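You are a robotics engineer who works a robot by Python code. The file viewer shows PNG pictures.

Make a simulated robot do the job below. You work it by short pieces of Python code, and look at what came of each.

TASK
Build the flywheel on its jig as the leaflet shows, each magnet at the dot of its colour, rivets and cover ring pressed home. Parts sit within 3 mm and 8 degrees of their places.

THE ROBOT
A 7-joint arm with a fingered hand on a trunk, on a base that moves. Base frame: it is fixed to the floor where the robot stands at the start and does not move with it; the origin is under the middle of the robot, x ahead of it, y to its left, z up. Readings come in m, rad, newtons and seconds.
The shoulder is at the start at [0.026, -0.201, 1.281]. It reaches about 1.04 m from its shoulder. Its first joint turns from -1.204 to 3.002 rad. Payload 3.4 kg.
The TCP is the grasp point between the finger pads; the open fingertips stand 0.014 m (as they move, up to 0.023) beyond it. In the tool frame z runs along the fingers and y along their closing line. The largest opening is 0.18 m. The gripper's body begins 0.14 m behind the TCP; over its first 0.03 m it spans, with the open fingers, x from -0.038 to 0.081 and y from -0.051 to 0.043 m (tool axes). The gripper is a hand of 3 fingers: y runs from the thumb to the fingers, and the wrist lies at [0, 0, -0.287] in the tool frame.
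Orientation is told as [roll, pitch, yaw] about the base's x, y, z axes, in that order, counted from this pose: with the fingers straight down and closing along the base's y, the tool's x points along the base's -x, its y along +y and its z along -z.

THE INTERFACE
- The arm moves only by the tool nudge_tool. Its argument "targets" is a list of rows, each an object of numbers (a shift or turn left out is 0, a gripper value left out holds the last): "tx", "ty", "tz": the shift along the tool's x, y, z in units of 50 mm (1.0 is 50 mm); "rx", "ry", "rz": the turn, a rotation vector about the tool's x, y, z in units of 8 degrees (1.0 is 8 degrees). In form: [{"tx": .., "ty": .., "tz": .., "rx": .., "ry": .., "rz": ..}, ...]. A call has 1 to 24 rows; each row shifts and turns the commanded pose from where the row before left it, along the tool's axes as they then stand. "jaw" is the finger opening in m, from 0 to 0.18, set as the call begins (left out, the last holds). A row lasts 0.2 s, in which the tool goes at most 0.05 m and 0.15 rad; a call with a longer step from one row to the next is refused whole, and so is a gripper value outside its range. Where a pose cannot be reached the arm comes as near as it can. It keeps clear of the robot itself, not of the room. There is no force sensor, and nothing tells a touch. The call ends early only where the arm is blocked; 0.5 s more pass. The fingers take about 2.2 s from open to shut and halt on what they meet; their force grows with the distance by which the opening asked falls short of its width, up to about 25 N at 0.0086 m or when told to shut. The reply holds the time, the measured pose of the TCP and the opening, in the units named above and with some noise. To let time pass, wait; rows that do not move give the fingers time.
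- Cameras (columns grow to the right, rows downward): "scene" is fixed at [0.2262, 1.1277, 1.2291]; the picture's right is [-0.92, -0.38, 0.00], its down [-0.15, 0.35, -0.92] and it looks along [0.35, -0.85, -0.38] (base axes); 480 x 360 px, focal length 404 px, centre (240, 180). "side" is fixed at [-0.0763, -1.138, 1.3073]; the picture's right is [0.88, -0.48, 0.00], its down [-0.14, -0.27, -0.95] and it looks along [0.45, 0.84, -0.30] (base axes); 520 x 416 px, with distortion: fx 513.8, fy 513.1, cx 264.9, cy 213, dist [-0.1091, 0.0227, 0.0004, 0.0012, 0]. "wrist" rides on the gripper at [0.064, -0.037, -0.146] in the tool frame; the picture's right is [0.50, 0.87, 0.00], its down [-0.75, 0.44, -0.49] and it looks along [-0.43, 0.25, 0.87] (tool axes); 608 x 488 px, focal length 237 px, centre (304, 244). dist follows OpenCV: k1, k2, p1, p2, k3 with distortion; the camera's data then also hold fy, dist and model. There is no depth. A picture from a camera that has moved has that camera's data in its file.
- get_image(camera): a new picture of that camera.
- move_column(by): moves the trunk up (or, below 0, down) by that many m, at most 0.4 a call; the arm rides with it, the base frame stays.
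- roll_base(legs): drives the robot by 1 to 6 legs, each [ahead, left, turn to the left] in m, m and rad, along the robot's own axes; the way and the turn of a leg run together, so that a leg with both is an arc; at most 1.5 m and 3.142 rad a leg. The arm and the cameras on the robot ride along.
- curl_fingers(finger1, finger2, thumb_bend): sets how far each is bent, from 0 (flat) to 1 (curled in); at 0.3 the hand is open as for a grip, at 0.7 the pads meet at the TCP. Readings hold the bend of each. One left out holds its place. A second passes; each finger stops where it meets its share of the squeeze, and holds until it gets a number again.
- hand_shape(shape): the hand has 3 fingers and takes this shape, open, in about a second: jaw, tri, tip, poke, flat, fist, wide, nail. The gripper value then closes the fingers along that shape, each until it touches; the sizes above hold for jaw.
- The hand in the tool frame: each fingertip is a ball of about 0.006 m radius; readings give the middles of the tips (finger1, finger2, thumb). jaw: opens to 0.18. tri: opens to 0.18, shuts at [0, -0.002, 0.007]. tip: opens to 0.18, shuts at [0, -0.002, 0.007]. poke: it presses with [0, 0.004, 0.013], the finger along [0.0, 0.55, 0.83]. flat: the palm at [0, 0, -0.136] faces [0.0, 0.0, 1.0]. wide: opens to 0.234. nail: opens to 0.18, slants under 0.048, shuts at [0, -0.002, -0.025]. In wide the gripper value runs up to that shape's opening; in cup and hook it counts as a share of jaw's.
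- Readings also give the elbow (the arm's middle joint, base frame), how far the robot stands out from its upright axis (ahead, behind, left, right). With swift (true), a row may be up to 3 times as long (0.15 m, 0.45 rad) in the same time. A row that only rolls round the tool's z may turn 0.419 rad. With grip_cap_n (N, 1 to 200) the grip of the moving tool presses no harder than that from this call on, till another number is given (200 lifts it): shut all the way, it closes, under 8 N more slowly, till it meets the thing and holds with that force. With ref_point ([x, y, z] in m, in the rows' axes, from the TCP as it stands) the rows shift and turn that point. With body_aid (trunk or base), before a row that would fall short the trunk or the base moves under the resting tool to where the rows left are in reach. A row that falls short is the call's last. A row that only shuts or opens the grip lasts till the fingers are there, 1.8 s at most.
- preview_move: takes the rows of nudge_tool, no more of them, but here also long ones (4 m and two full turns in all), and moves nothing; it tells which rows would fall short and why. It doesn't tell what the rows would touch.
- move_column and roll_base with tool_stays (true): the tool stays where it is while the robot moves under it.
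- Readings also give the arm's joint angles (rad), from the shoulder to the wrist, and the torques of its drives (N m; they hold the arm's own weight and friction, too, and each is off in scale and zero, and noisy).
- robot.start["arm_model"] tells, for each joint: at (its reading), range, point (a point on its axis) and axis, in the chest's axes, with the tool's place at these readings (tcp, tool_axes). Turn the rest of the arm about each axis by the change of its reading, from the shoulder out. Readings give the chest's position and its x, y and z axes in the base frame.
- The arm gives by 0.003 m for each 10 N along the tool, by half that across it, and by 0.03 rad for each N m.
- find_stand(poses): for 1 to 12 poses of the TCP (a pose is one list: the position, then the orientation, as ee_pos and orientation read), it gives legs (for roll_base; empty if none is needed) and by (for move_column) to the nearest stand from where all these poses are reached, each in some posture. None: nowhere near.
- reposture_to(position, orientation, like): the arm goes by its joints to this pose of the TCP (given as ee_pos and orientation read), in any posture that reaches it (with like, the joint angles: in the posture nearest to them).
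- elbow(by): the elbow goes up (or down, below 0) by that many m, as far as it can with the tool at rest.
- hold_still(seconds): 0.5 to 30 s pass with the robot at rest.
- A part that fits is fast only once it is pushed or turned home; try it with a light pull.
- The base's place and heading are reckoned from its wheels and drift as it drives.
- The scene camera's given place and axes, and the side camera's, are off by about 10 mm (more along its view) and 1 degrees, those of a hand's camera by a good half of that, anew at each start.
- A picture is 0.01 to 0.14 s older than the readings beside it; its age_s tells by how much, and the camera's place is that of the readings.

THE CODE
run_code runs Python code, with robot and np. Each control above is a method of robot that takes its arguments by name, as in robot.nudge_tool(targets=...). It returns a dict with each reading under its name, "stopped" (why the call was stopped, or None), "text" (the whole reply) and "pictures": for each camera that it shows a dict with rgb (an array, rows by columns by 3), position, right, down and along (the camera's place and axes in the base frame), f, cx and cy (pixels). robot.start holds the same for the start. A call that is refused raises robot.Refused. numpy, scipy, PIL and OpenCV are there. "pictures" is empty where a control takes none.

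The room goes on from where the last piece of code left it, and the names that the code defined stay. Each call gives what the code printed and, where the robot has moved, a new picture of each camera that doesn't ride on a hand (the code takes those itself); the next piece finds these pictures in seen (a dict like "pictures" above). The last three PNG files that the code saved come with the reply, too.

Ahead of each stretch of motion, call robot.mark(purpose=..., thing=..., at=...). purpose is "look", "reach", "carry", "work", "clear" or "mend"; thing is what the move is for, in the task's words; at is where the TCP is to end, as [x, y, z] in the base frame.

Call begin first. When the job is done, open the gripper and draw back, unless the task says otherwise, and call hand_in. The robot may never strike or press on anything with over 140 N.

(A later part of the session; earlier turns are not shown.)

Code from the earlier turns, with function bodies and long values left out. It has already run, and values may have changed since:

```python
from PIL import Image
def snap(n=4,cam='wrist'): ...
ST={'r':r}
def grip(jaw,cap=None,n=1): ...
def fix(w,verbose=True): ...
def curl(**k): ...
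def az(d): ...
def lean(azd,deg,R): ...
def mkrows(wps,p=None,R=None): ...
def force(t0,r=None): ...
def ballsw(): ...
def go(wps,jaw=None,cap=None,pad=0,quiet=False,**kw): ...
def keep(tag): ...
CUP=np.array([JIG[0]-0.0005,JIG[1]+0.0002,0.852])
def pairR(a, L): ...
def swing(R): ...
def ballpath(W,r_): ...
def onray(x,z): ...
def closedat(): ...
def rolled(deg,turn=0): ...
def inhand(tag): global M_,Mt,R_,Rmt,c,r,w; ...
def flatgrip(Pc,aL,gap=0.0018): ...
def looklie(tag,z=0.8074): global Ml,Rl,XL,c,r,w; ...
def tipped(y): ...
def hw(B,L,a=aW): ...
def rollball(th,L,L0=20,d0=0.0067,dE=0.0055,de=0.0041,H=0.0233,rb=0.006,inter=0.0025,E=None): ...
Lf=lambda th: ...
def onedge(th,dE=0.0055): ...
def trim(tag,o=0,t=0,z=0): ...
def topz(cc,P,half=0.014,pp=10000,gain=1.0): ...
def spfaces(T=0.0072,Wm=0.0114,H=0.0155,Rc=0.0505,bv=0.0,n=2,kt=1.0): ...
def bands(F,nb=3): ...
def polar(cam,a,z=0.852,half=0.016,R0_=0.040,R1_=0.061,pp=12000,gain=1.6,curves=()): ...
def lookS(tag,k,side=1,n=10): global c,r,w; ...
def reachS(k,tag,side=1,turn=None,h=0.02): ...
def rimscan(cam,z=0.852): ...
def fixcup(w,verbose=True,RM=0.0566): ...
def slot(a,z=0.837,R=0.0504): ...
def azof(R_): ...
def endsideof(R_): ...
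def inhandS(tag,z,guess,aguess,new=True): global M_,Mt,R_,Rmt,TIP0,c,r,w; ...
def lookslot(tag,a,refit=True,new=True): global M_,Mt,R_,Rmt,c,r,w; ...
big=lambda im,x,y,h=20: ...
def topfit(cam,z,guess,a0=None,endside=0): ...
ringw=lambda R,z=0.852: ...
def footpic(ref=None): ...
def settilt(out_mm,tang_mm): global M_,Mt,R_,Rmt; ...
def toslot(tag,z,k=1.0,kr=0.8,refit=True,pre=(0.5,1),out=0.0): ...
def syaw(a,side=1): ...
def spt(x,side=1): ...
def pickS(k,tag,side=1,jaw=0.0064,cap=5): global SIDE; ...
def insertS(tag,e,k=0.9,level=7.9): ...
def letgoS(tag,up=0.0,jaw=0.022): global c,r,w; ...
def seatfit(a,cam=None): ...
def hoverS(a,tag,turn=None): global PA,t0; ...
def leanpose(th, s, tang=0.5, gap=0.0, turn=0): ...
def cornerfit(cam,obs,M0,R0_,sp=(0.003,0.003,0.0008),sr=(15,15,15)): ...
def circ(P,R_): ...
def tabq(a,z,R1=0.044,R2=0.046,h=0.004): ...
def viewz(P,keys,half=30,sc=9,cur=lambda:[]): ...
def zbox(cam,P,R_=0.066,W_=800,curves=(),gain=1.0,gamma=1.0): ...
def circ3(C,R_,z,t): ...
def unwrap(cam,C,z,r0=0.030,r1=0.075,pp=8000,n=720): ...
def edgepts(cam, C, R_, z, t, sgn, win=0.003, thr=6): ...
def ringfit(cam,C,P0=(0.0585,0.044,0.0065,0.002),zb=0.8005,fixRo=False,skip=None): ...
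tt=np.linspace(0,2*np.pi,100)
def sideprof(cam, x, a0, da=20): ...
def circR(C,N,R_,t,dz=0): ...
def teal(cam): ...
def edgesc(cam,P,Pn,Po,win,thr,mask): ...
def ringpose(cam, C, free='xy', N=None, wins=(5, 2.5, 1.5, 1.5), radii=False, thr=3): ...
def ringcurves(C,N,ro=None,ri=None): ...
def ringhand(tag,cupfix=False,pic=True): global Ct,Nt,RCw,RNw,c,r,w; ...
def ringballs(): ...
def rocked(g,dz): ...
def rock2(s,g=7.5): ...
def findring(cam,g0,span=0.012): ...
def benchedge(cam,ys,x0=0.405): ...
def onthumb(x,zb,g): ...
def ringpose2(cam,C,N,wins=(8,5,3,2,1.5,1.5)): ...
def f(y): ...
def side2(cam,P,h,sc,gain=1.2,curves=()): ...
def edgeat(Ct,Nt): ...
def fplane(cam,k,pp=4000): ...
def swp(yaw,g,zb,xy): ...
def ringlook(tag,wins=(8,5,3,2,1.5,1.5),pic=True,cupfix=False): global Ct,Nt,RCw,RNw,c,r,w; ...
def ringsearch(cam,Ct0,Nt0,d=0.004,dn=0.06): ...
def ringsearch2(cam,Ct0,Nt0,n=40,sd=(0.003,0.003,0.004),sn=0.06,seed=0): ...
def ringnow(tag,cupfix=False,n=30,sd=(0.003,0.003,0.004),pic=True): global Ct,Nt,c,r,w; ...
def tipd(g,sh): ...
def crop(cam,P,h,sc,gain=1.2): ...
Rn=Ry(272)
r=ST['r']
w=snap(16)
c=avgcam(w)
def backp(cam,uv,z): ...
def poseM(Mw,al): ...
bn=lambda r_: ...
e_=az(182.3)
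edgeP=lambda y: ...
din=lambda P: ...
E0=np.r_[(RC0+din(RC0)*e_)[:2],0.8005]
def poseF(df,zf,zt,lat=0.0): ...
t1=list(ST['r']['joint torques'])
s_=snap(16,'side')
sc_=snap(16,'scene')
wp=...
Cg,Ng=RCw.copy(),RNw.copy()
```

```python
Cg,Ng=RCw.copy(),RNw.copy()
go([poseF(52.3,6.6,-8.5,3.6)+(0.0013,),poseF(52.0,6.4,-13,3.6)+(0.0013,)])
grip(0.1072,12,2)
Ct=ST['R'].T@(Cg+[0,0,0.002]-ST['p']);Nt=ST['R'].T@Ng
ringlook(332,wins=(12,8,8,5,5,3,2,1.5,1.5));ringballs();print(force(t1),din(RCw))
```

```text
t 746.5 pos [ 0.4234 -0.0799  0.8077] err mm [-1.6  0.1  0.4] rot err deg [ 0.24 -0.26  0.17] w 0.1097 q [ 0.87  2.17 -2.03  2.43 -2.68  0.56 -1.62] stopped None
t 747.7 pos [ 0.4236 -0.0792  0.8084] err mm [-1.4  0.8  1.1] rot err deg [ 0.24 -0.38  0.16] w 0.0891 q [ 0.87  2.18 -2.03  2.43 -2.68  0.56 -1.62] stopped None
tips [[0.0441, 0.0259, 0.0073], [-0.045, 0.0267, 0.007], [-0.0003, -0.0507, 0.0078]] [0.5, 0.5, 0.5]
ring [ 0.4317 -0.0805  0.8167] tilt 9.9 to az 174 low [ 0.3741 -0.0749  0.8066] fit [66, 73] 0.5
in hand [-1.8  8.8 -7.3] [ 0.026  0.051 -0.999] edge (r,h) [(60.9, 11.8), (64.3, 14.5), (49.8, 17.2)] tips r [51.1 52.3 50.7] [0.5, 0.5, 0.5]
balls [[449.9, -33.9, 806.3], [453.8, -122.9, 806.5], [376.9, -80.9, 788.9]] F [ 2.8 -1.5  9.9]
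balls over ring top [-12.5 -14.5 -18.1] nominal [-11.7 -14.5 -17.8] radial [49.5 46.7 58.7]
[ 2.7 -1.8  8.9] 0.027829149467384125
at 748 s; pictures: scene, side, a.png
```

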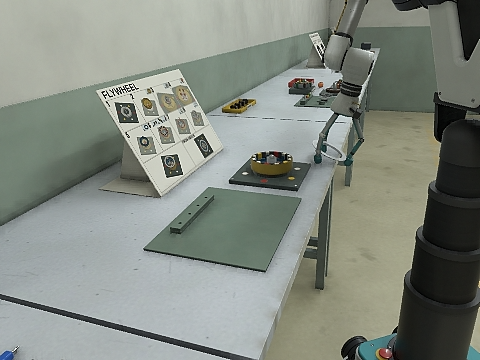

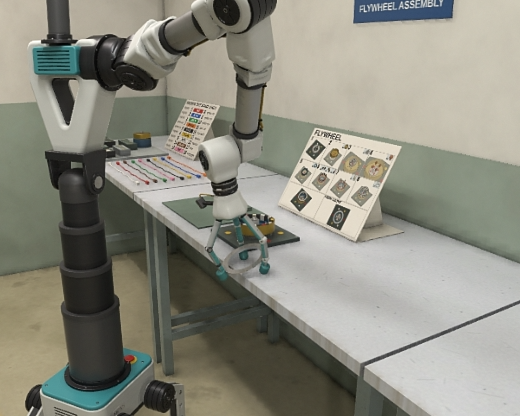

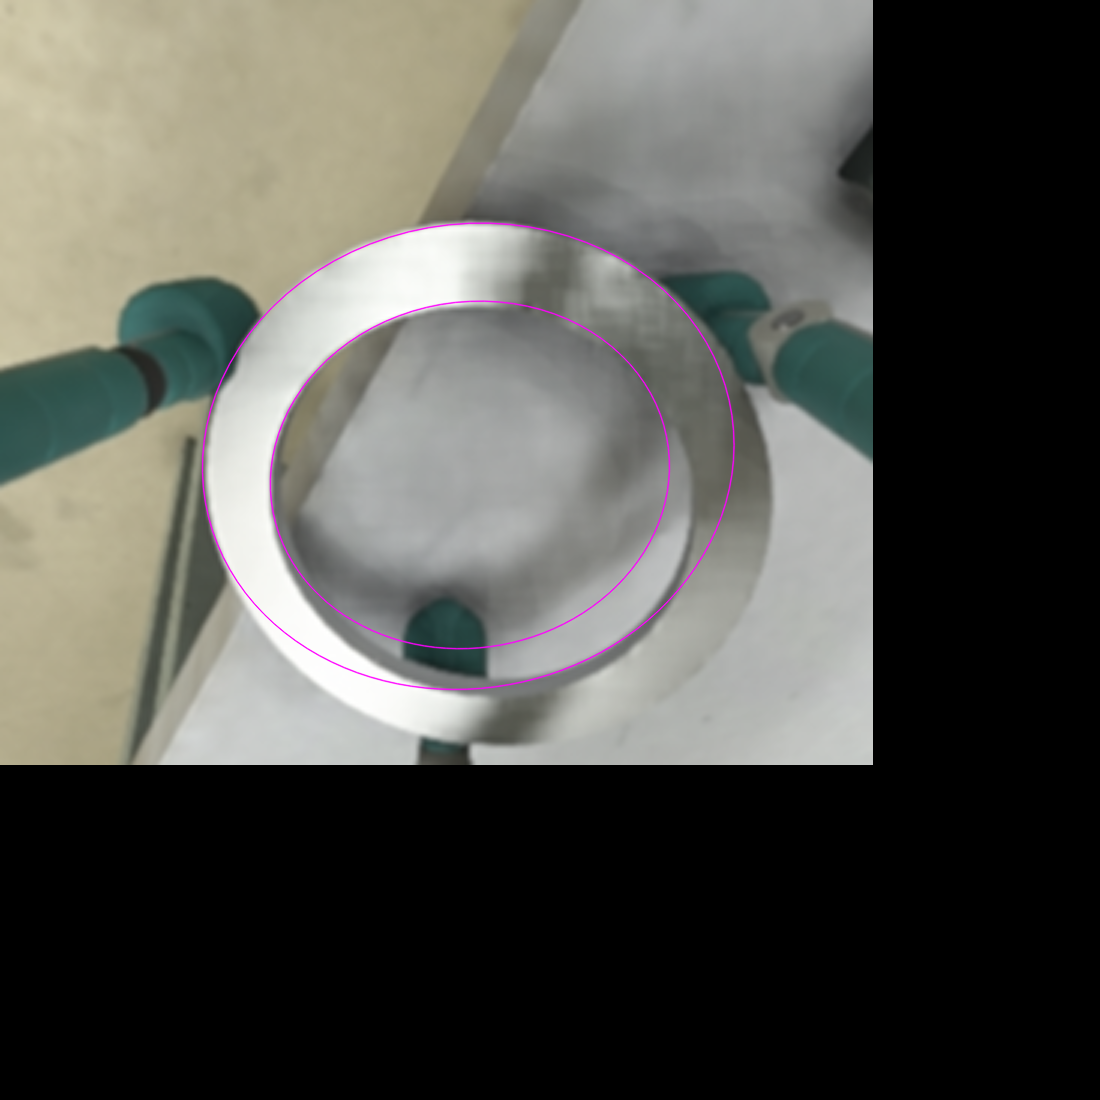

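```python
Cg=np.array([0.424,-0.080,0.824]);Ng=np.array([0,0,1.])*np.cos(0.45)+az(180)*np.sin(0.45)
Ct=c['Rt'].T@(Cg-c['tcp']);Nt=c['Rt'].T@Ng
ringlook(332,wins=(14,12,8,8,5,5,3,2,1.5,1.5));ringballs();print(din(RCw));print(ST['r']['text'])
s_=snap(16,'side');sc_=snap(16,'scene')
Image.fromarray(np.hstack([crop(s_,np.array([0.42,-0.08,0.82]),40,9),crop(sc_,np.array([0.42,-0.08,0.82]),40,9)])).save('c.png')
```

```text
ring [ 0.4283 -0.0799  0.828 ] tilt 24.5 to az 179 low [ 0.3749 -0.078   0.8037] fit [98, 112] 0.19
in hand [ -1.    8.  -19.1] [ 0.026 -0.203 -0.979] edge (r,h) [(61.2, 29.3), (62.9, 32.4), (49.5, 14.1)] tips r [51.1 52.3 50.7] [0.5, 0.5, 0.5]
balls [[449.9, -33.9, 806.3], [453.8, -122.9, 806.5], [376.9, -80.9, 788.9]] F [ 2.8 -1.5  9.9]
balls over ring top [-28.3 -30.5 -14.3] nominal [-28.8 -31.6 -11.3] radial [47.5 45.1 62.9]
0.024407772880056897
clock: 747.7
ee_pos: [0.4236, -0.0792, 0.8084]
orientation: [0.224, 0.004, -1.533]
gripper_width: 0.0891
shape: nail
bend: [0.5, 0.5, 0.5]
fingertips: [[0.0441, 0.0259, 0.0073], [-0.045, 0.0267, 0.007], [-0.0003, -0.0507, 0.0078]]
joint angles: [0.866, 2.176, -2.032, 2.428, -2.684, 0.559, -1.625]
joint torques: [-5.6, 10.21, 2.22, 4.14, 0.53, -0.03, -0.04]
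elbow: [0.3369, -0.2436, 1.4109]
joints allow a turn about the tool's z of: [5.411, -1.571]
trunk travel left (down, up): [-0.396, 0.146]
robot x, y, heading: [0.0959, 0.2474, 0.695]
stands out: [0.265, 0.271, 0.258, 0.616]
chest position: [0.1041, 0.2476, 1.29]
chest axes: [[0.7693, 0.6387, -0.0153], [-0.6387, 0.7694, 0.0054], [0.0152, 0.0056, 0.9999]]
at 748 s; pictures: a.png, c.png
```

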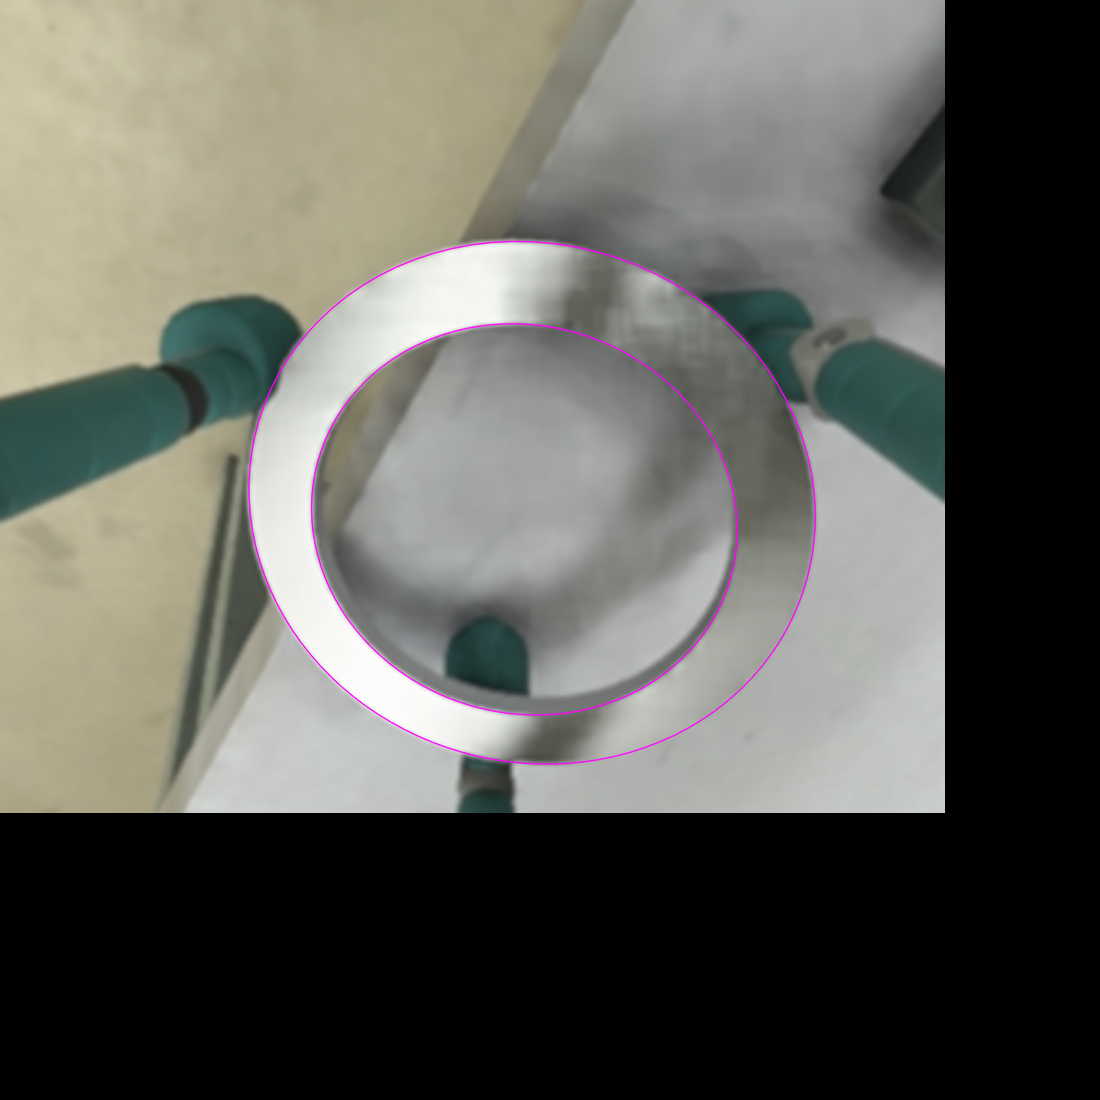

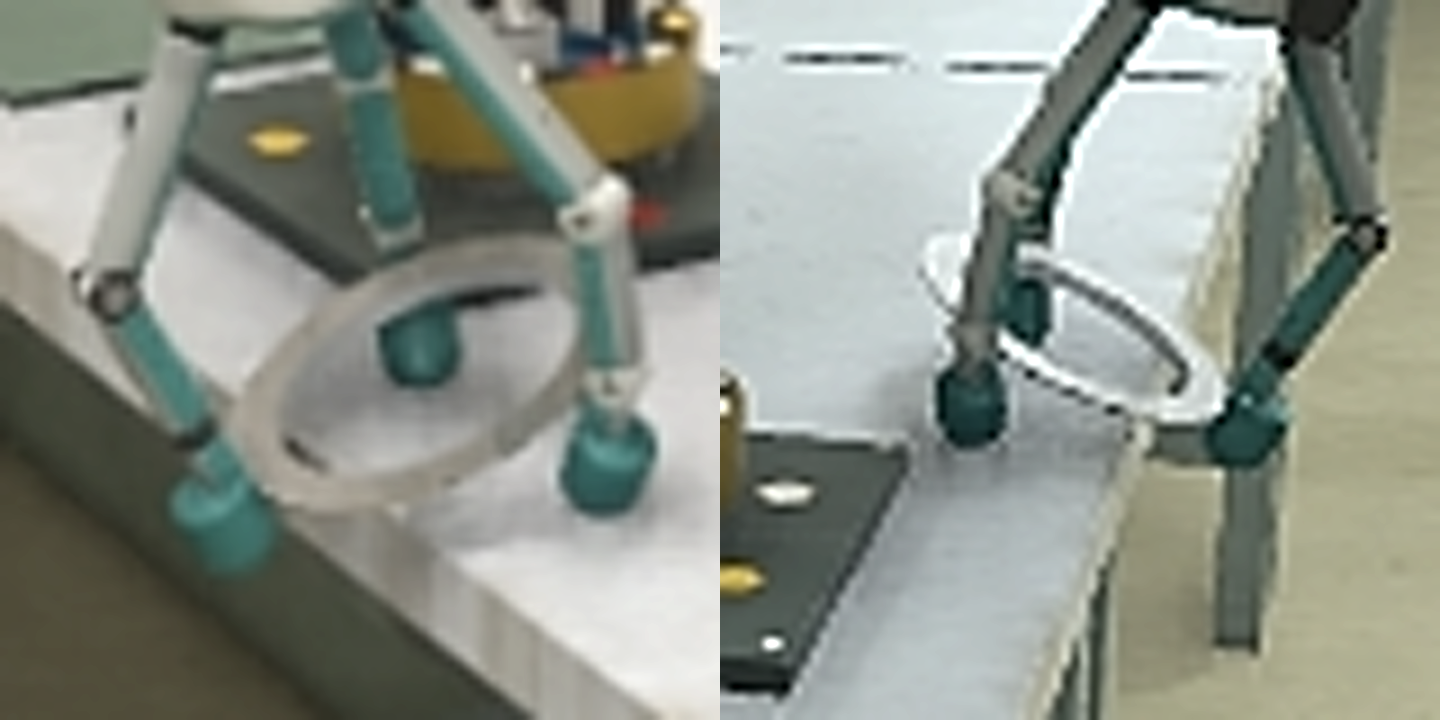

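```python
robot.mark(purpose="carry",thing="cover ring",at=[0.475,-0.070,0.842])
p0=ST['p'].copy()
go([(p0+[0.003,0,0.004],None,0.003),(p0+[0.018,0.001,0.021],None,0.006),(p0+[0.045,0.006,0.032],None,0.008),(p0+[0.050,0.009,0.035],None,0.004)])
ringlook(333,wins=(12,8,5,3,2,1.5,1.5));ringballs();print(force(t1))
```

```text
t 750.5 pos [ 0.4729 -0.0703  0.8425] err mm [-2.1  0.7  0.2] rot err deg [ 0.18 -0.21  0.05] w 0.0915 q [ 0.76  2.22 -1.79  2.39 -2.35  0.52 -1.85] stopped None
ring [ 0.4761 -0.0708  0.8618] tilt 24.2 to az 178 low [ 0.4226 -0.0689  0.8377] fit [99, 117] 0.11
in hand [ -0.9   7.2 -18.4] [ 0.031 -0.199 -0.98 ] edge (r,h) [(61.0, 28.4), (62.4, 31.9), (50.4, 13.7)] tips r [52.3 52.3 52.1] [0.5, 0.5, 0.5]
balls [[498.5, -23.7, 841.6], [501.8, -114.2, 840.8], [424.0, -71.4, 823.6]] F [ 0.8 -1.1  3.1]
balls over ring top [-26.9 -30.2 -13.5] nominal [-27.9 -31.2 -11.1] radial [49.  45.5 63.2]
[ 0.6 -1.6  3.2]
at 750 s; pictures: scene, side, a.png
```

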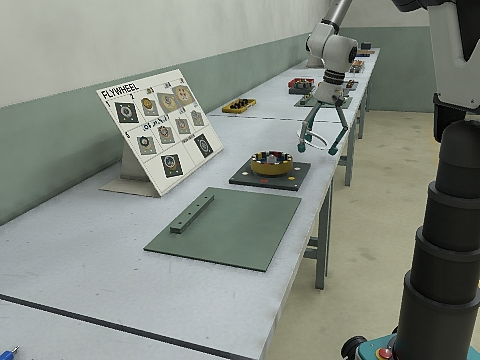

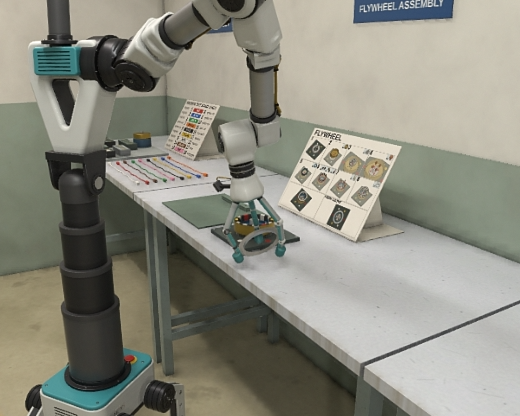

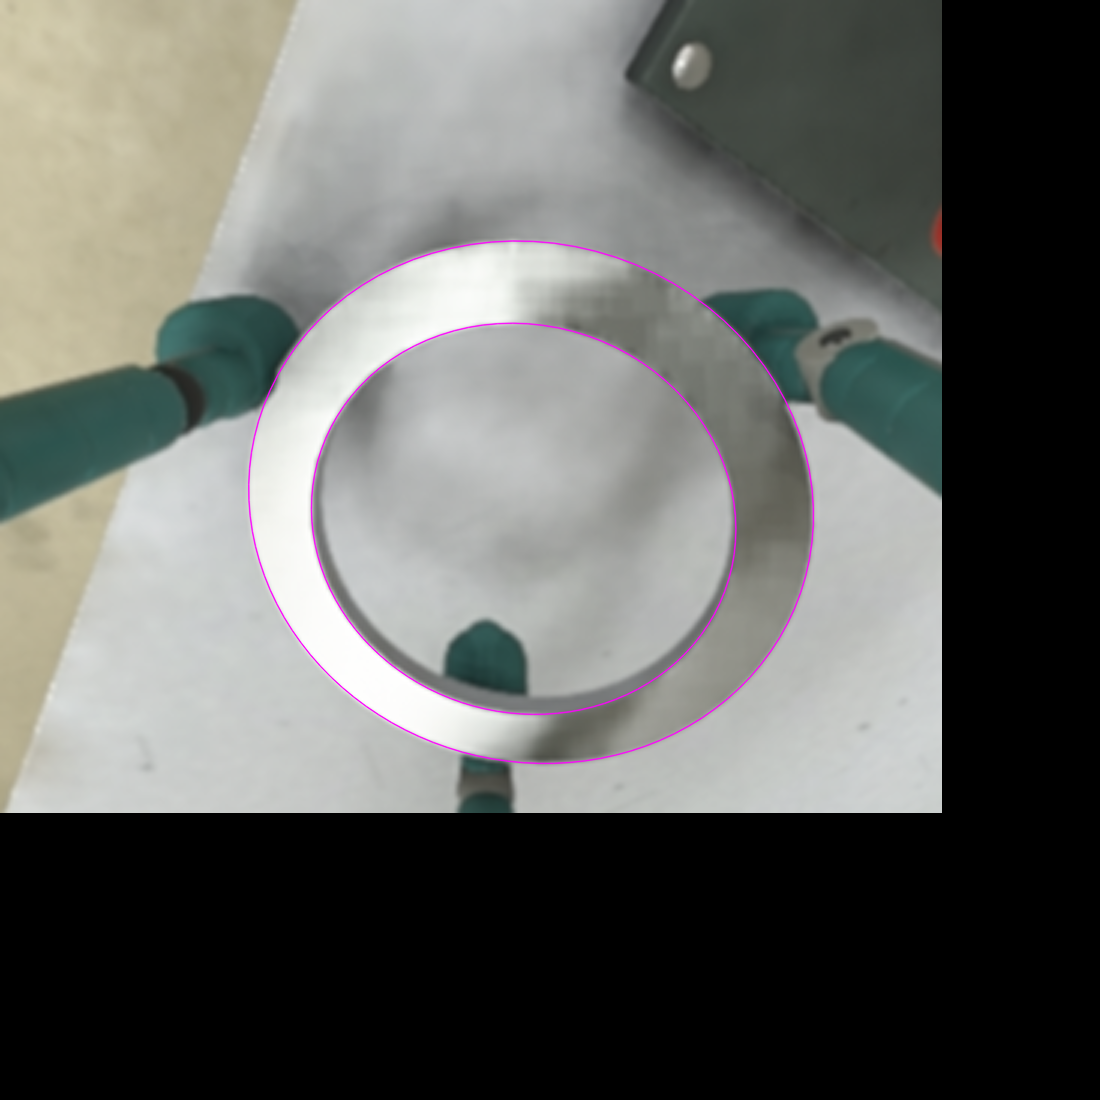

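```python
TIP=np.array([[0.0522*np.cos(np.radians(a_)),0.0522*np.sin(np.radians(a_)),0.007] for a_ in (30,150,270)])
def ringpts(C,N):
    N=N/np.linalg.norm(N);P=[circR(C-N*0.0062,N,R_,np.linspace(0,2*np.pi,360)) for R_ in (0.0444,0.046)]
    P+=[circR(C-N*0.0014,N,R_,np.linspace(0,2*np.pi,360)) for R_ in (0.048,0.051,0.054,0.0565,0.0587)];return np.vstack(P)
def dcup(P):
    R_=np.linalg.norm(P[:,:2]-CUP[:2],axis=1);o=[]
    for r0,r1,zt in ((0.047,0.0547,0.8533),(0.0547,0.0585,0.852),(0.0,0.047,0.8475)):
        dr=np.maximum(r0-R_,R_-r1);dz=P[:,2]-zt
        o.append(np.where((dr<0)&(dz<0),np.maximum(dr,dz),np.hypot(np.maximum(dr,0),np.maximum(dz,0))))
    return np.min(o,0)
def clear(p,R,T=None,C_=None,N_=None):
    T=TIP if T is None else T;C_=Ct if C_ is None else C_;N_=Nt if N_ is None else N_
    P=ringpts(p+R@C_,R@N_);d=dcup(P);k=np.argmin(d);out=[]
    for t,sl in zip(T,(28,28,17)):
        u=np.r_[t[:2]/np.linalg.norm(t[:2])*np.sin(np.radians(sl)),-np.cos(np.radians(sl))]
        out.append(dcup(np.array([p+R@(t+u*s) for s in np.linspace(0,0.03,16)])).min()-0.0064)
    return round(d[k]*1000,1),round(np.linalg.norm(P[k,:2]-CUP[:2])*1000,1),np.round(np.array(out)*1000,1)
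def setpose(al,gapT=0.001,ro=0.):
    R=lean(182,al,lean(272,ro,Rn));th=R@TIP[2];C=R@Ct;lat=np.cross([0,0,1],e_)
    p=CUP+e_*(0.0585+0.0064+gapT-th@e_)-lat*(C@lat);p[2]=0.89
    for i in range(60): p[2]-=0.7*clear(p,R)[0]/1000
    return p,R
for al in (13,15,17,18,19,21):
    p_,R_=setpose(al);print(al,p_.round(4),clear(p_,R_),'ring tilt %.1f'%np.degrees(np.arccos((R_@Nt)[2]/np.linalg.norm(Nt))),'C',((p_+R_@Ct-CUP)*1000).round(1))
```

```text
13 [0.5391 0.1135 0.8586] (np.float64(0.0), np.float64(53.0), array([-2.1, -1.8,  1. ])) ring tilt 24.5 C [-13.8  -0.6  26.1]
15 [0.5385 0.1135 0.8598] (np.float64(0.0), np.float64(53.5), array([0.1, 0.3, 1. ])) ring tilt 26.5 C [-15.1  -0.6  27.4]
17 [0.5377 0.1134 0.8611] (np.float64(0.0), np.float64(54.0), array([2.3, 2.5, 1. ])) ring tilt 28.5 C [-16.5  -0.7  28.8]
18 [0.5373 0.1134 0.8617] (np.float64(0.0), np.float64(54.2), array([3.4, 3.6, 1. ])) ring tilt 29.5 C [-17.3  -0.7  29.4]
19 [0.5369 0.1134 0.8623] (np.float64(-0.0), np.float64(54.5), array([4.5, 4.6, 1. ])) ring tilt 30.5 C [-18.   -0.7  30. ]
21 [0.5361 0.1134 0.8628] (np.float64(0.0), np.float64(54.7), array([5.9, 6.1, 1. ])) ring tilt 32.5 C [-19.6  -0.8  30.5]
at 750 s; pictures: none, as the robot has not moved
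```

```python
pS,RS=setpose(15.5);print(pS)
robot.mark(purpose="carry",thing="cover ring",at=[float(v) for v in pS.round(3)])
p0=ST['p'].copy();Rm=lean(182,14,Rn)
wp=[(p0+[0.002,0.004,0.005],None,0.008),([0.485,-0.045,0.868],Rm,0.016),([0.500,-0.005,0.878],RS,0.022),([0.526,0.085,0.878],RS,0.024),([0.533,0.107,0.876],RS,0.012),(pS+[-0.003,0,0.014],RS,0.005)]
rows_,poses_=mkrows(wp);print(len(rows_),[ (float(clear(p_,R_)[0]),float(clear(p_,R_)[2].min())) for p_,R_ in poses_])
go(wp)
ringlook(334,wins=(8,5,3,2,1.5,1.5),pic=False);ringballs();print(force(t1))
cd=fix(w,True);cf=fixcup(w,True);print('tcp avg',c['tcp'].round(4),'dots',cd['tcp'].round(4),'cup',cf['tcp'].round(4))
Image.fromarray(zbox(cf,CUP+[0,0,0.01],R_=0.1,W_=1200,curves=[circR(CUP,np.array([0,0,1.]),0.0585,tt)])).save('a.png')
```

```text
[0.5383 0.1135 0.8601]
13 [(82.0, 70.9), (74.5, 63.9), (69.5, 57.2), (56.7, 39.7), (48.2, 26.4), (38.2, 18.5), (30.4, 22.6), (25.0, 24.3), (21.2, 19.4), (18.6, 12.6), (16.4, 7.1), (15.3, 5.5), (14.1, 4.1)]
t 753.6 pos [0.5356 0.1153 0.8748] err mm [0.3 1.8 0.7] rot err deg [ 0.17 -0.08  0.05] w 0.0915 q [ 1.36  1.77 -1.82  2.5  -2.22  1.24 -1.62] stopped None
ring [0.5374 0.1145 0.8944] tilt 27.9 to az 179 low [0.4856 0.1163 0.8669] fit [96, 108] 0.22
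in hand [ -0.8   6.9 -18.3] [ 0.024 -0.211 -0.977] edge (r,h) [(61.0, 29.0), (62.3, 31.8), (50.4, 12.8)] tips r [52.3 51.3 52.1] [0.5, 0.5, 0.5]
balls [[561.1, 161.5, 875.5], [564.4, 72.0, 873.8], [487.5, 113.7, 853.6]] F [  1.   -2.  -11.9]
balls over ring top [-27.3 -31.1 -12.7] nominal [-28.5 -31.  -10.1] radial [48.7 44.6 63.2]
[  1.3  -2.5 -12.6]
fix {'dR1': 48, 'dYn': 48} dp [-0.6  0.8 -0.6  0.9  0.9  0.4] rd 0.0088 rms 0.17 tcp [0.535  0.1161 0.8743]
rim: n 7 shift [ 1.66 -1.15 -0.02] width 3.5 rms 0.23
tcp avg [0.5356 0.1152 0.8749] dots [0.535  0.1161 0.8743] cup [0.5334 0.1175 0.8743]
at 754 s; pictures: scene, side, a.png
```

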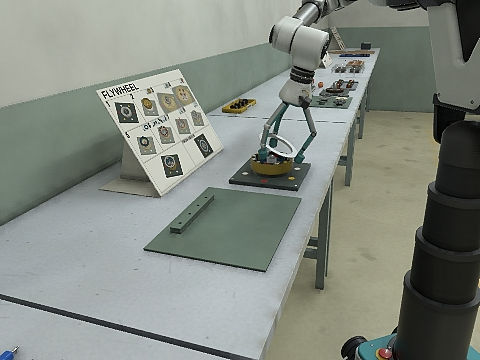

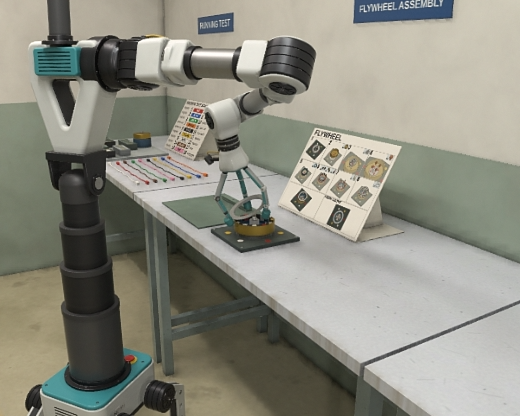

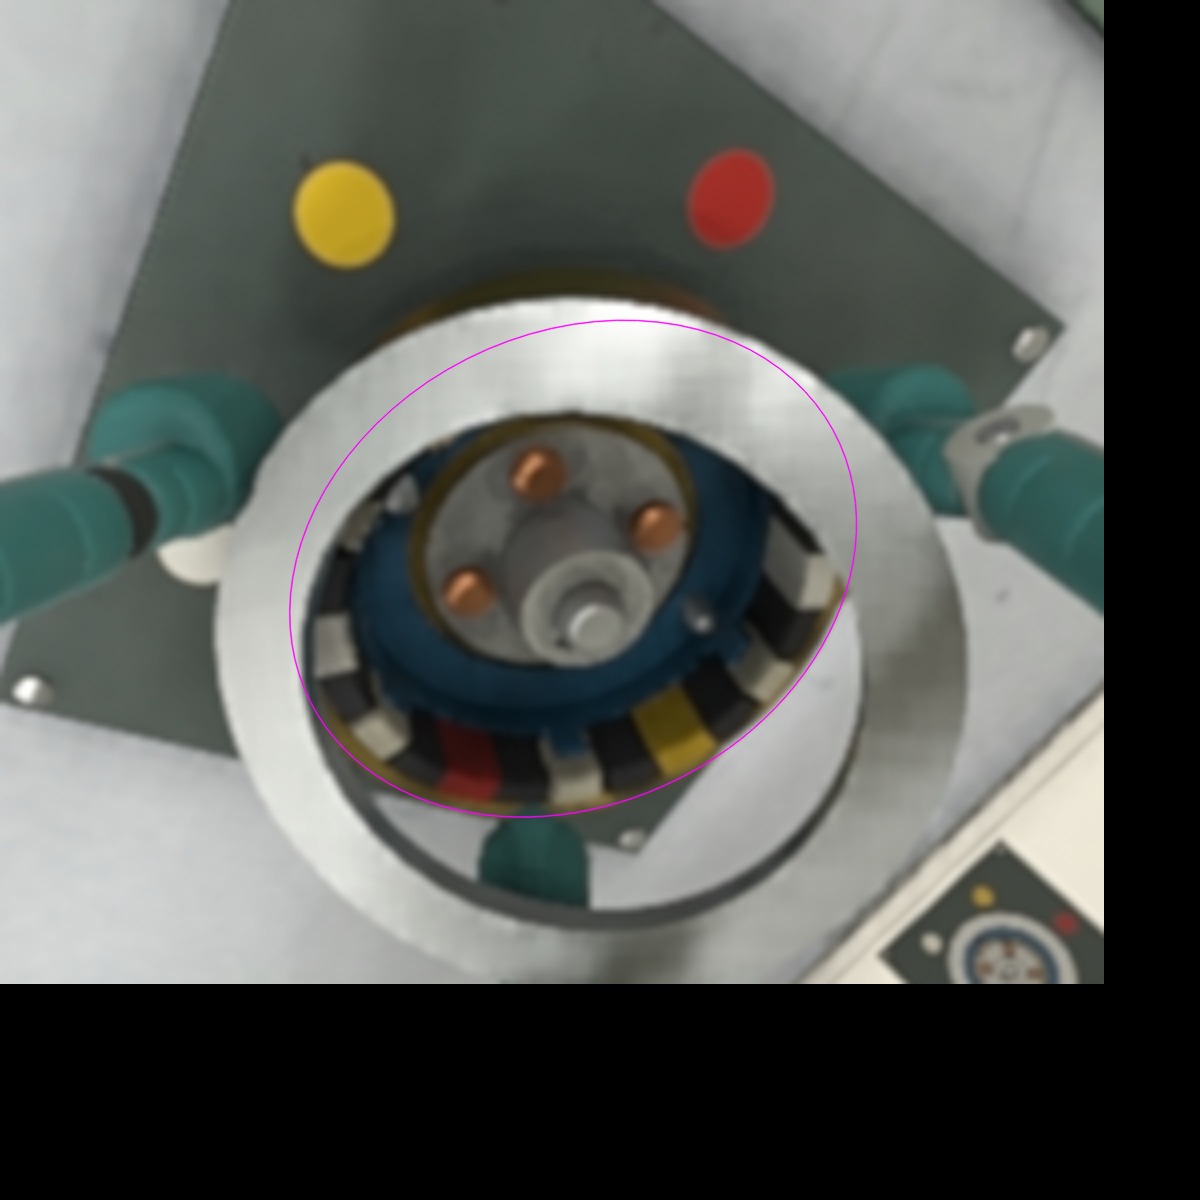

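```python
pS,RS=setpose(15.5,0.0012);print(pS,clear(pS,RS))
off=np.array([-0.0011,0.0035,0.0002]);tgt=pS-off+[0,0,0.0002]
t1=list(ST['r']['joint torques'])
go([(tgt+[-0.001,0,0.006],RS,0.005),(tgt,RS,0.002)])
ringlook(335,wins=(8,5,3,2,1.5,1.5),pic=False);ringballs();print(force(t1))
cd=fix(w,True);cf=fixcup(w,True);print('tcp avg',c['tcp'].round(4),'dots',cd['tcp'].round(4),'cup',cf['tcp'].round(4))
print(clear(cd['tcp']+[-0.00055,0.0007,0],cd['Rt']),((cd['tcp']+[-0.00055,0.0007,0]+cd['Rt']@Ct-CUP)*1000).round(1))
Image.fromarray(zbox(cf,CUP+[0,0,0.01],R_=0.1,W_=1200,curves=[circR(CUP,np.array([0,0,1.]),0.0585,tt)])).save('a.png')
s_=snap(16,'side');sc_=snap(16,'scene')
Image.fromarray(np.hstack([crop(s_,CUP+[0,0,0.01],36,10),crop(sc_,CUP+[0,0,0.01],36,10)])).save('c.png')
```

```text
[0.5381 0.1134 0.8607] (np.float64(-0.0), np.float64(53.7), array([1.3, 1.4, 1.2]))
t 755.4 pos [0.5374 0.1112 0.8601] err mm [-1.8  1.3 -0.6] rot err deg [ 0.17 -0.08  0.05] w 0.0915 q [ 1.34  1.76 -1.84  2.47 -2.25  1.2  -1.61] stopped None
ring [0.5401 0.1109 0.8801] tilt 27.8 to az 179 low [0.4882 0.1127 0.8528] fit [97, 111] 0.2
in hand [ -0.8   7.  -18.2] [ 0.028 -0.21  -0.978] edge (r,h) [(61.0, 28.8), (62.3, 31.9), (50.4, 12.9)] tips r [52.3 51.3 52.1] [0.5, 0.5, 0.5]
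balls [[563.6, 157.9, 861.4], [567.0, 68.4, 859.6], [490.1, 110.1, 839.5]] F [ 1.1 -2.3 -9.5]
balls over ring top [-27.1 -31.2 -12.7] nominal [-28.2 -31.2 -10.1] radial [48.8 44.5 63.2]
[ 0.1 -0.2  1.8]
fix {'dR1': 48, 'dYn': 48} dp [-0.3  0.3 -0.7  0.3  0.6  0.3] rd 0.0088 rms 0.16 tcp [0.5388 0.1125 0.8606]
rim: n 3 shift [ 1.71 -1.03 -0.  ] width 3.4 rms 0.09
tcp avg [0.5382 0.1117 0.8607] dots [0.5388 0.1125 0.8606] cup [0.5349 0.1143 0.8606]
(np.float64(-0.2), np.float64(53.5), array([1.2, 1.3, 1. ])) [-15.7  -0.8  28. ]
at 755 s; pictures: scene, side, a.png, c.png
```

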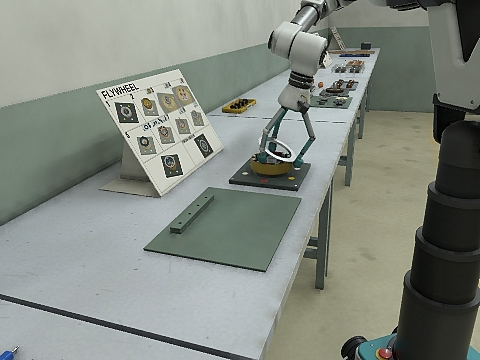

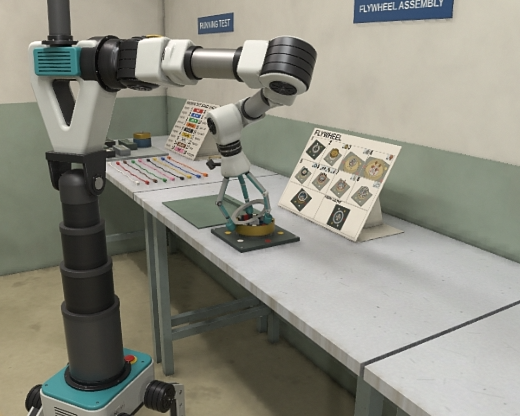

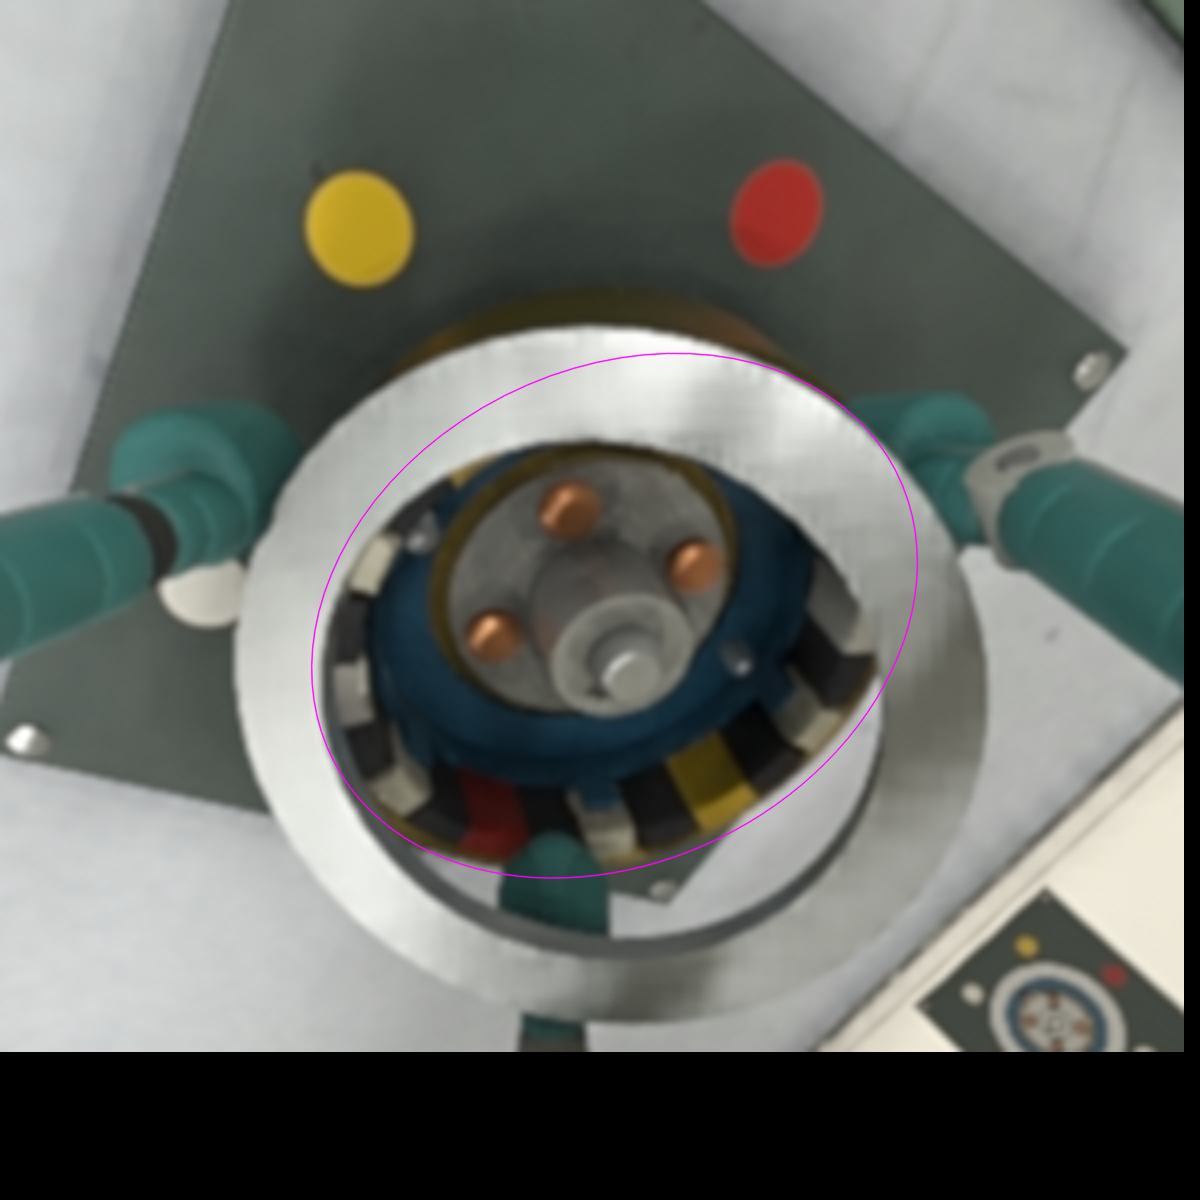

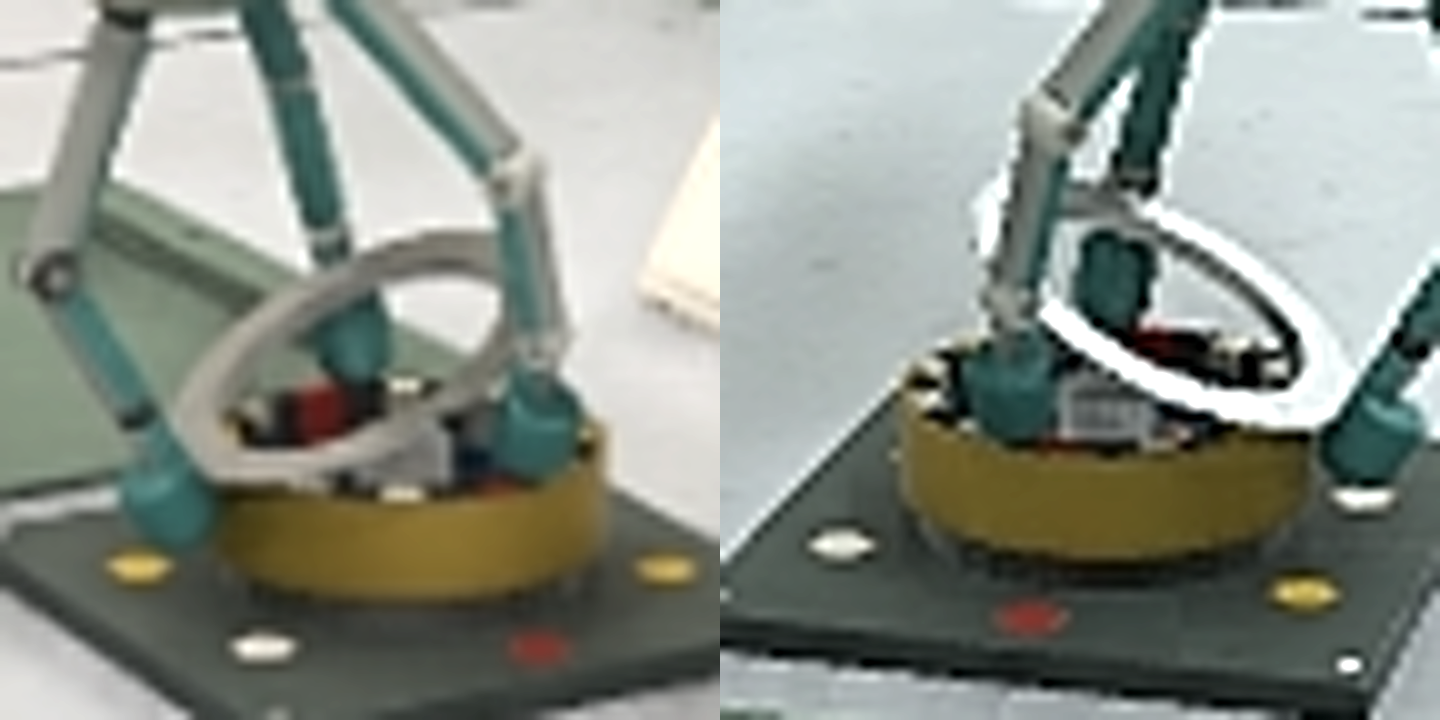

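```python
robot.mark(purpose="carry",thing="cover ring",at=[0.538,0.112,0.860])
curl(finger1=bn(72),finger2=bn(72),thumb_bend=bn(52.3))
Cg=CUP+e_*0.008+[0,0,0.006];Ct=ST['R'].T@(Cg-np.array([0.5382,0.1132,0.8606]));Nt=ST['R'].T@np.array([0,0,1.])
ringlook(336,wins=(12,8,8,5,3,2,1.5,1.5),pic=False);ringballs();print(force(t1))
cd=fix(w,True);print('tcp avg',c['tcp'].round(4),'dots',cd['tcp'].round(4))
tc=cd['tcp']+[-0.00055,0.0007,0];print('ring - cup',((tc+cd['Rt']@Ct-CUP)*1000).round(1),(cd['Rt']@Nt).round(3))
Image.fromarray(zbox(c,CUP+[0,0,0.005],R_=0.1,W_=1200,curves=ringcurves(RCw,RNw))).save('a.png')
s_=snap(16,'side');sc_=snap(16,'scene')
Image.fromarray(np.hstack([crop(s_,CUP+[0,0,0.01],36,10),crop(sc_,CUP+[0,0,0.01],36,10)])).save('c.png')
```

```text
t 756.5 pos [0.5375 0.1114 0.8604] err mm [-1.7  1.5 -0.3] rot err deg [ 0.17 -0.08  0.05] w 0.0958 q [ 1.34  1.76 -1.84  2.47 -2.25  1.2  -1.61] stopped None
tips [[0.0637, 0.037, 0.0084], [-0.0641, 0.0366, 0.0067], [-0.0005, -0.0544, 0.007]] [0.4, 0.4, 0.49]
ring [0.543  0.113  0.8647] tilt 3.4 to az -63 low [0.5706 0.0613 0.8613] fit [107, 54] 0.36
in hand [ 1.   5.5 -2.3] [-0.053  0.293 -0.955] edge (r,h) [(61.9, 4.4), (59.5, -1.1), (50.6, 26.5)] tips r [73.7 73.8 54.4] [0.4, 0.4, 0.49]
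balls [[573.9, 176.9, 863.0], [577.6, 49.2, 864.4], [487.9, 109.6, 839.6]] F [ 0.9 -2.  -9.3]
balls over ring top [ -4.3   4.  -26.4] nominal [ -4.2   1.5 -28.6] radial [70.9 72.6 54.6]
[-0.1  0.1  2.1]
fix {'dR1': 48, 'dYn': 48, 'dWn': 17} dp [-0.2  0.1 -1.   1.9  0.  -0.4] rd 0.0088 rms 0.33 tcp [0.5389 0.1126 0.8605]
tcp avg [0.5383 0.1119 0.861 ] dots [0.5389 0.1126 0.8605]
ring - cup [-12.8   1.2  12.2] [ 0.027 -0.054  0.999]
at 757 s; pictures: scene, side, a.png, c.png
```

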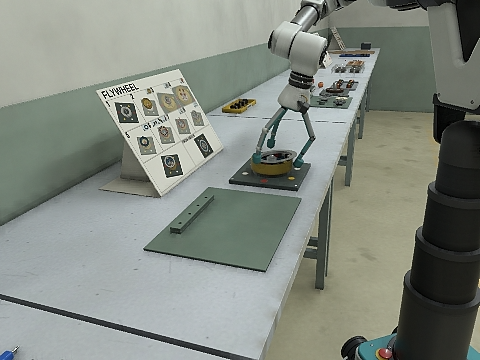

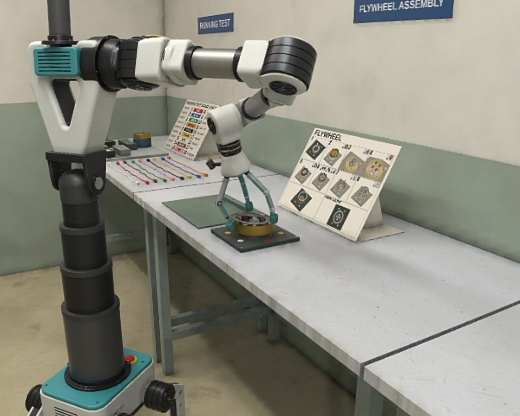

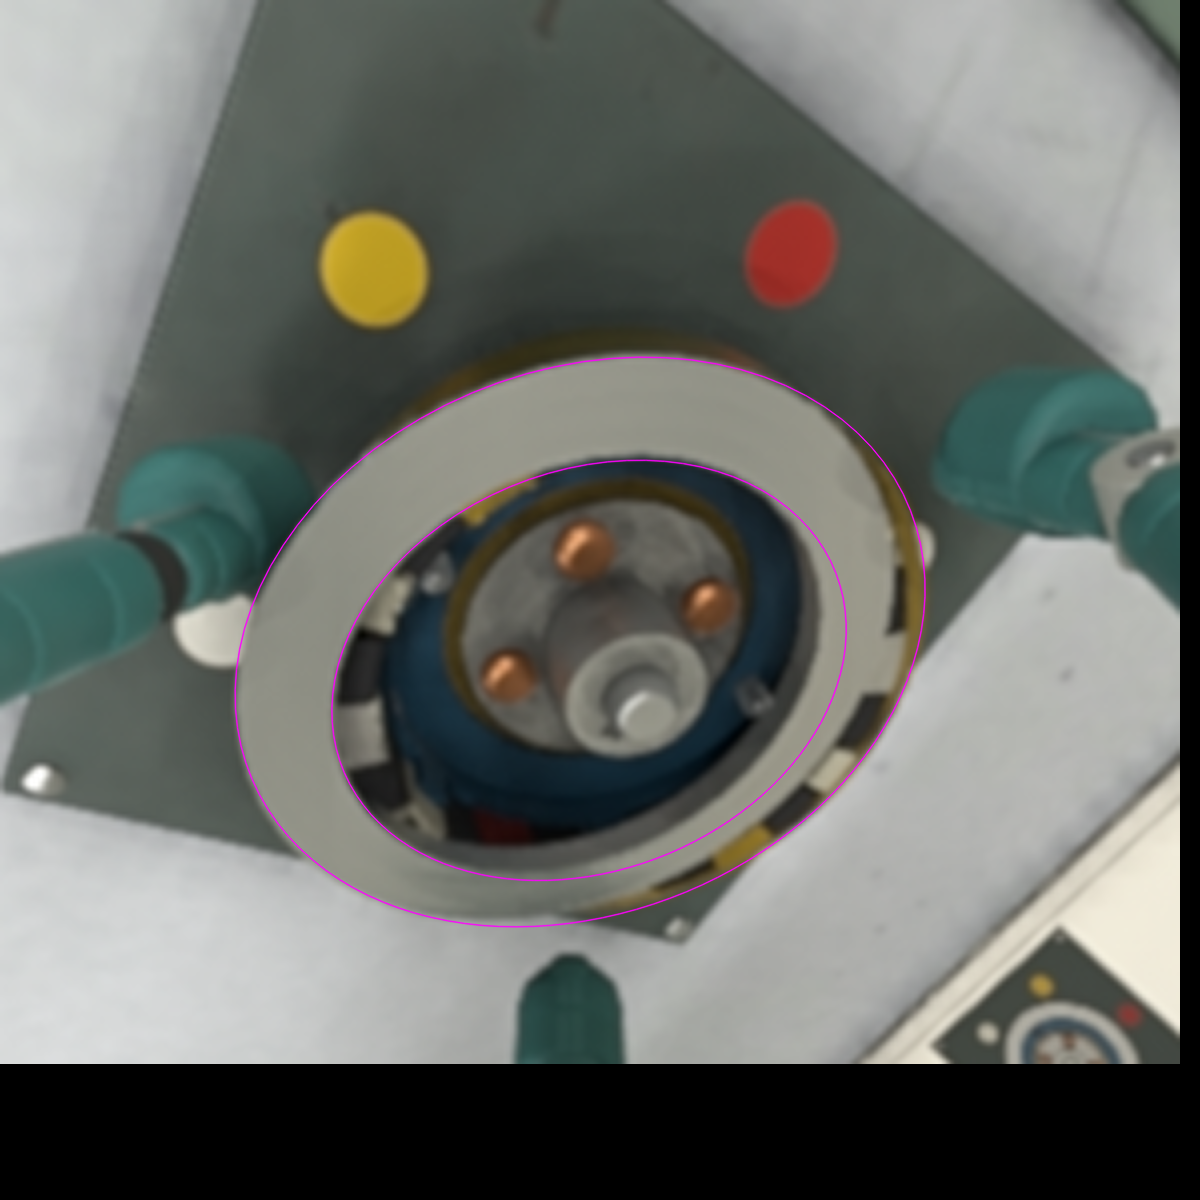

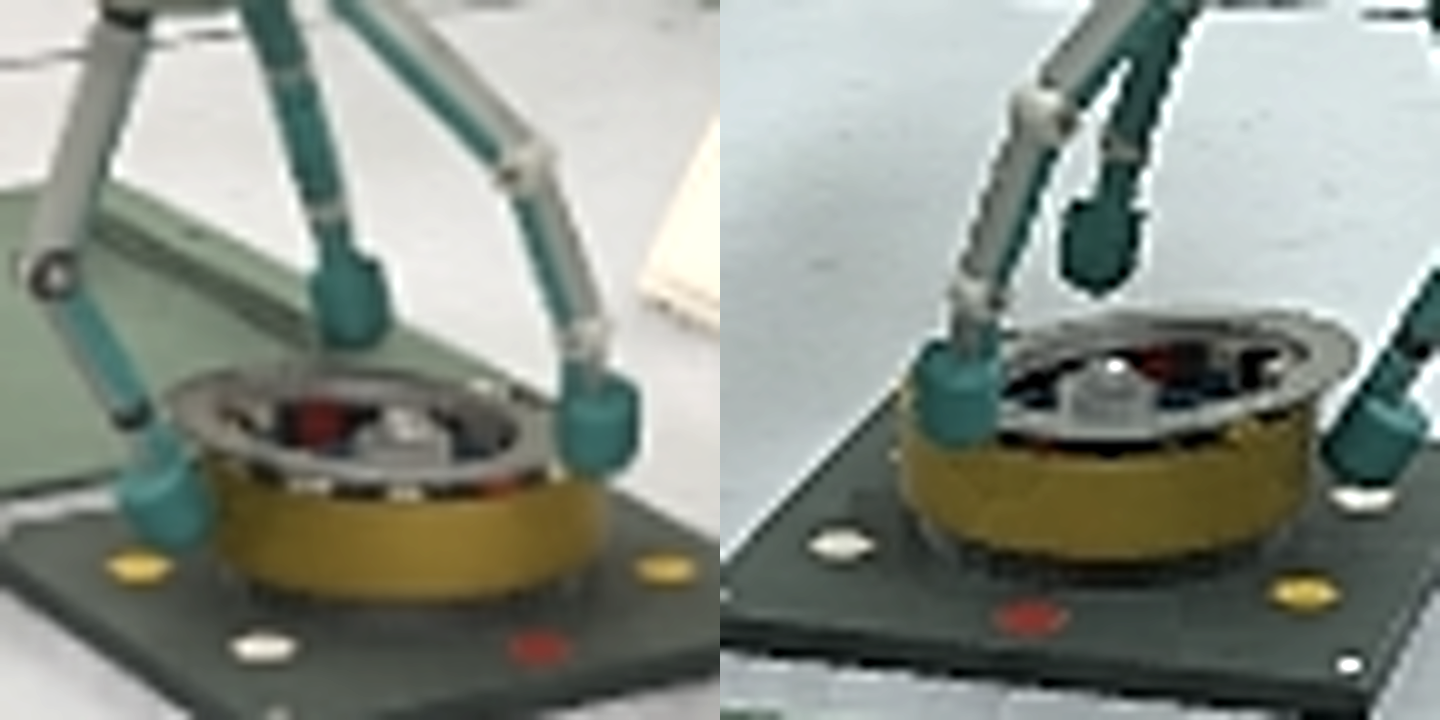

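```python
def oncup(tag,C0=None,N0=None,wins=(5,3,2,1.5,1.5),pic=True):
    global w,r,c,Ct,Nt,RCw,RNw
    w=snap(16);r=ST['r'];c=fix(w,True);d=np.array([0.00055,-0.0007,0]);c=dict(c,position=c['position']-d,tcp=c['tcp']-d);keep(tag)
    o=ringpose2(c,RCw if C0 is None else C0,RNw if N0 is None else N0,wins);RCw,RNw=o[:2];Ct=c['Rt'].T@(RCw-c['tcp']);Nt=c['Rt'].T@RNw
    print('ring-cup',((RCw-CUP)*1000).round(1),'tilt %.1f to az %.0f'%(np.degrees(np.arccos(RNw[2])),np.degrees(np.arctan2(RNw[1],RNw[0]))),'fit',o[4],round(o[5],2))
    print('tcp-cmd',((c['tcp']-ST['p'])*1000).round(1),'balls-cup',((ballsw()-CUP)*1000).round(1).tolist());ringballs()
    if pic: Image.fromarray(zbox(c,CUP+[0,0,0.005],R_=0.085,W_=1200,curves=ringcurves(RCw,RNw))).save('a.png')
oncup(336,CUP+[-0.012,0.0005,0.006],np.array([0.08,0,0.997]),wins=(8,5,5,3,2,1.5,1.5))
```

```text
fix {'dR1': 48, 'dYn': 48, 'dWn': 17} dp [-0.2  0.1 -1.   1.9  0.  -0.4] rd 0.0088 rms 0.33 tcp [0.5389 0.1126 0.8605]
ring-cup [-12.4   0.1   7.4] tilt 5.8 to az -1 fit [109, 105] 0.16
tcp-cmd [-0.9  3.5 -0.2] balls-cup [[18.2, 65.1, 10.6], [21.8, -62.6, 11.8], [-67.9, -2.1, -12.9]]
balls over ring top [  6.1   7.9 -25.7] nominal [  5.3   5.6 -28.5] radial [71.6 71.2 53.3]
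at 757 s; pictures: a.png
```

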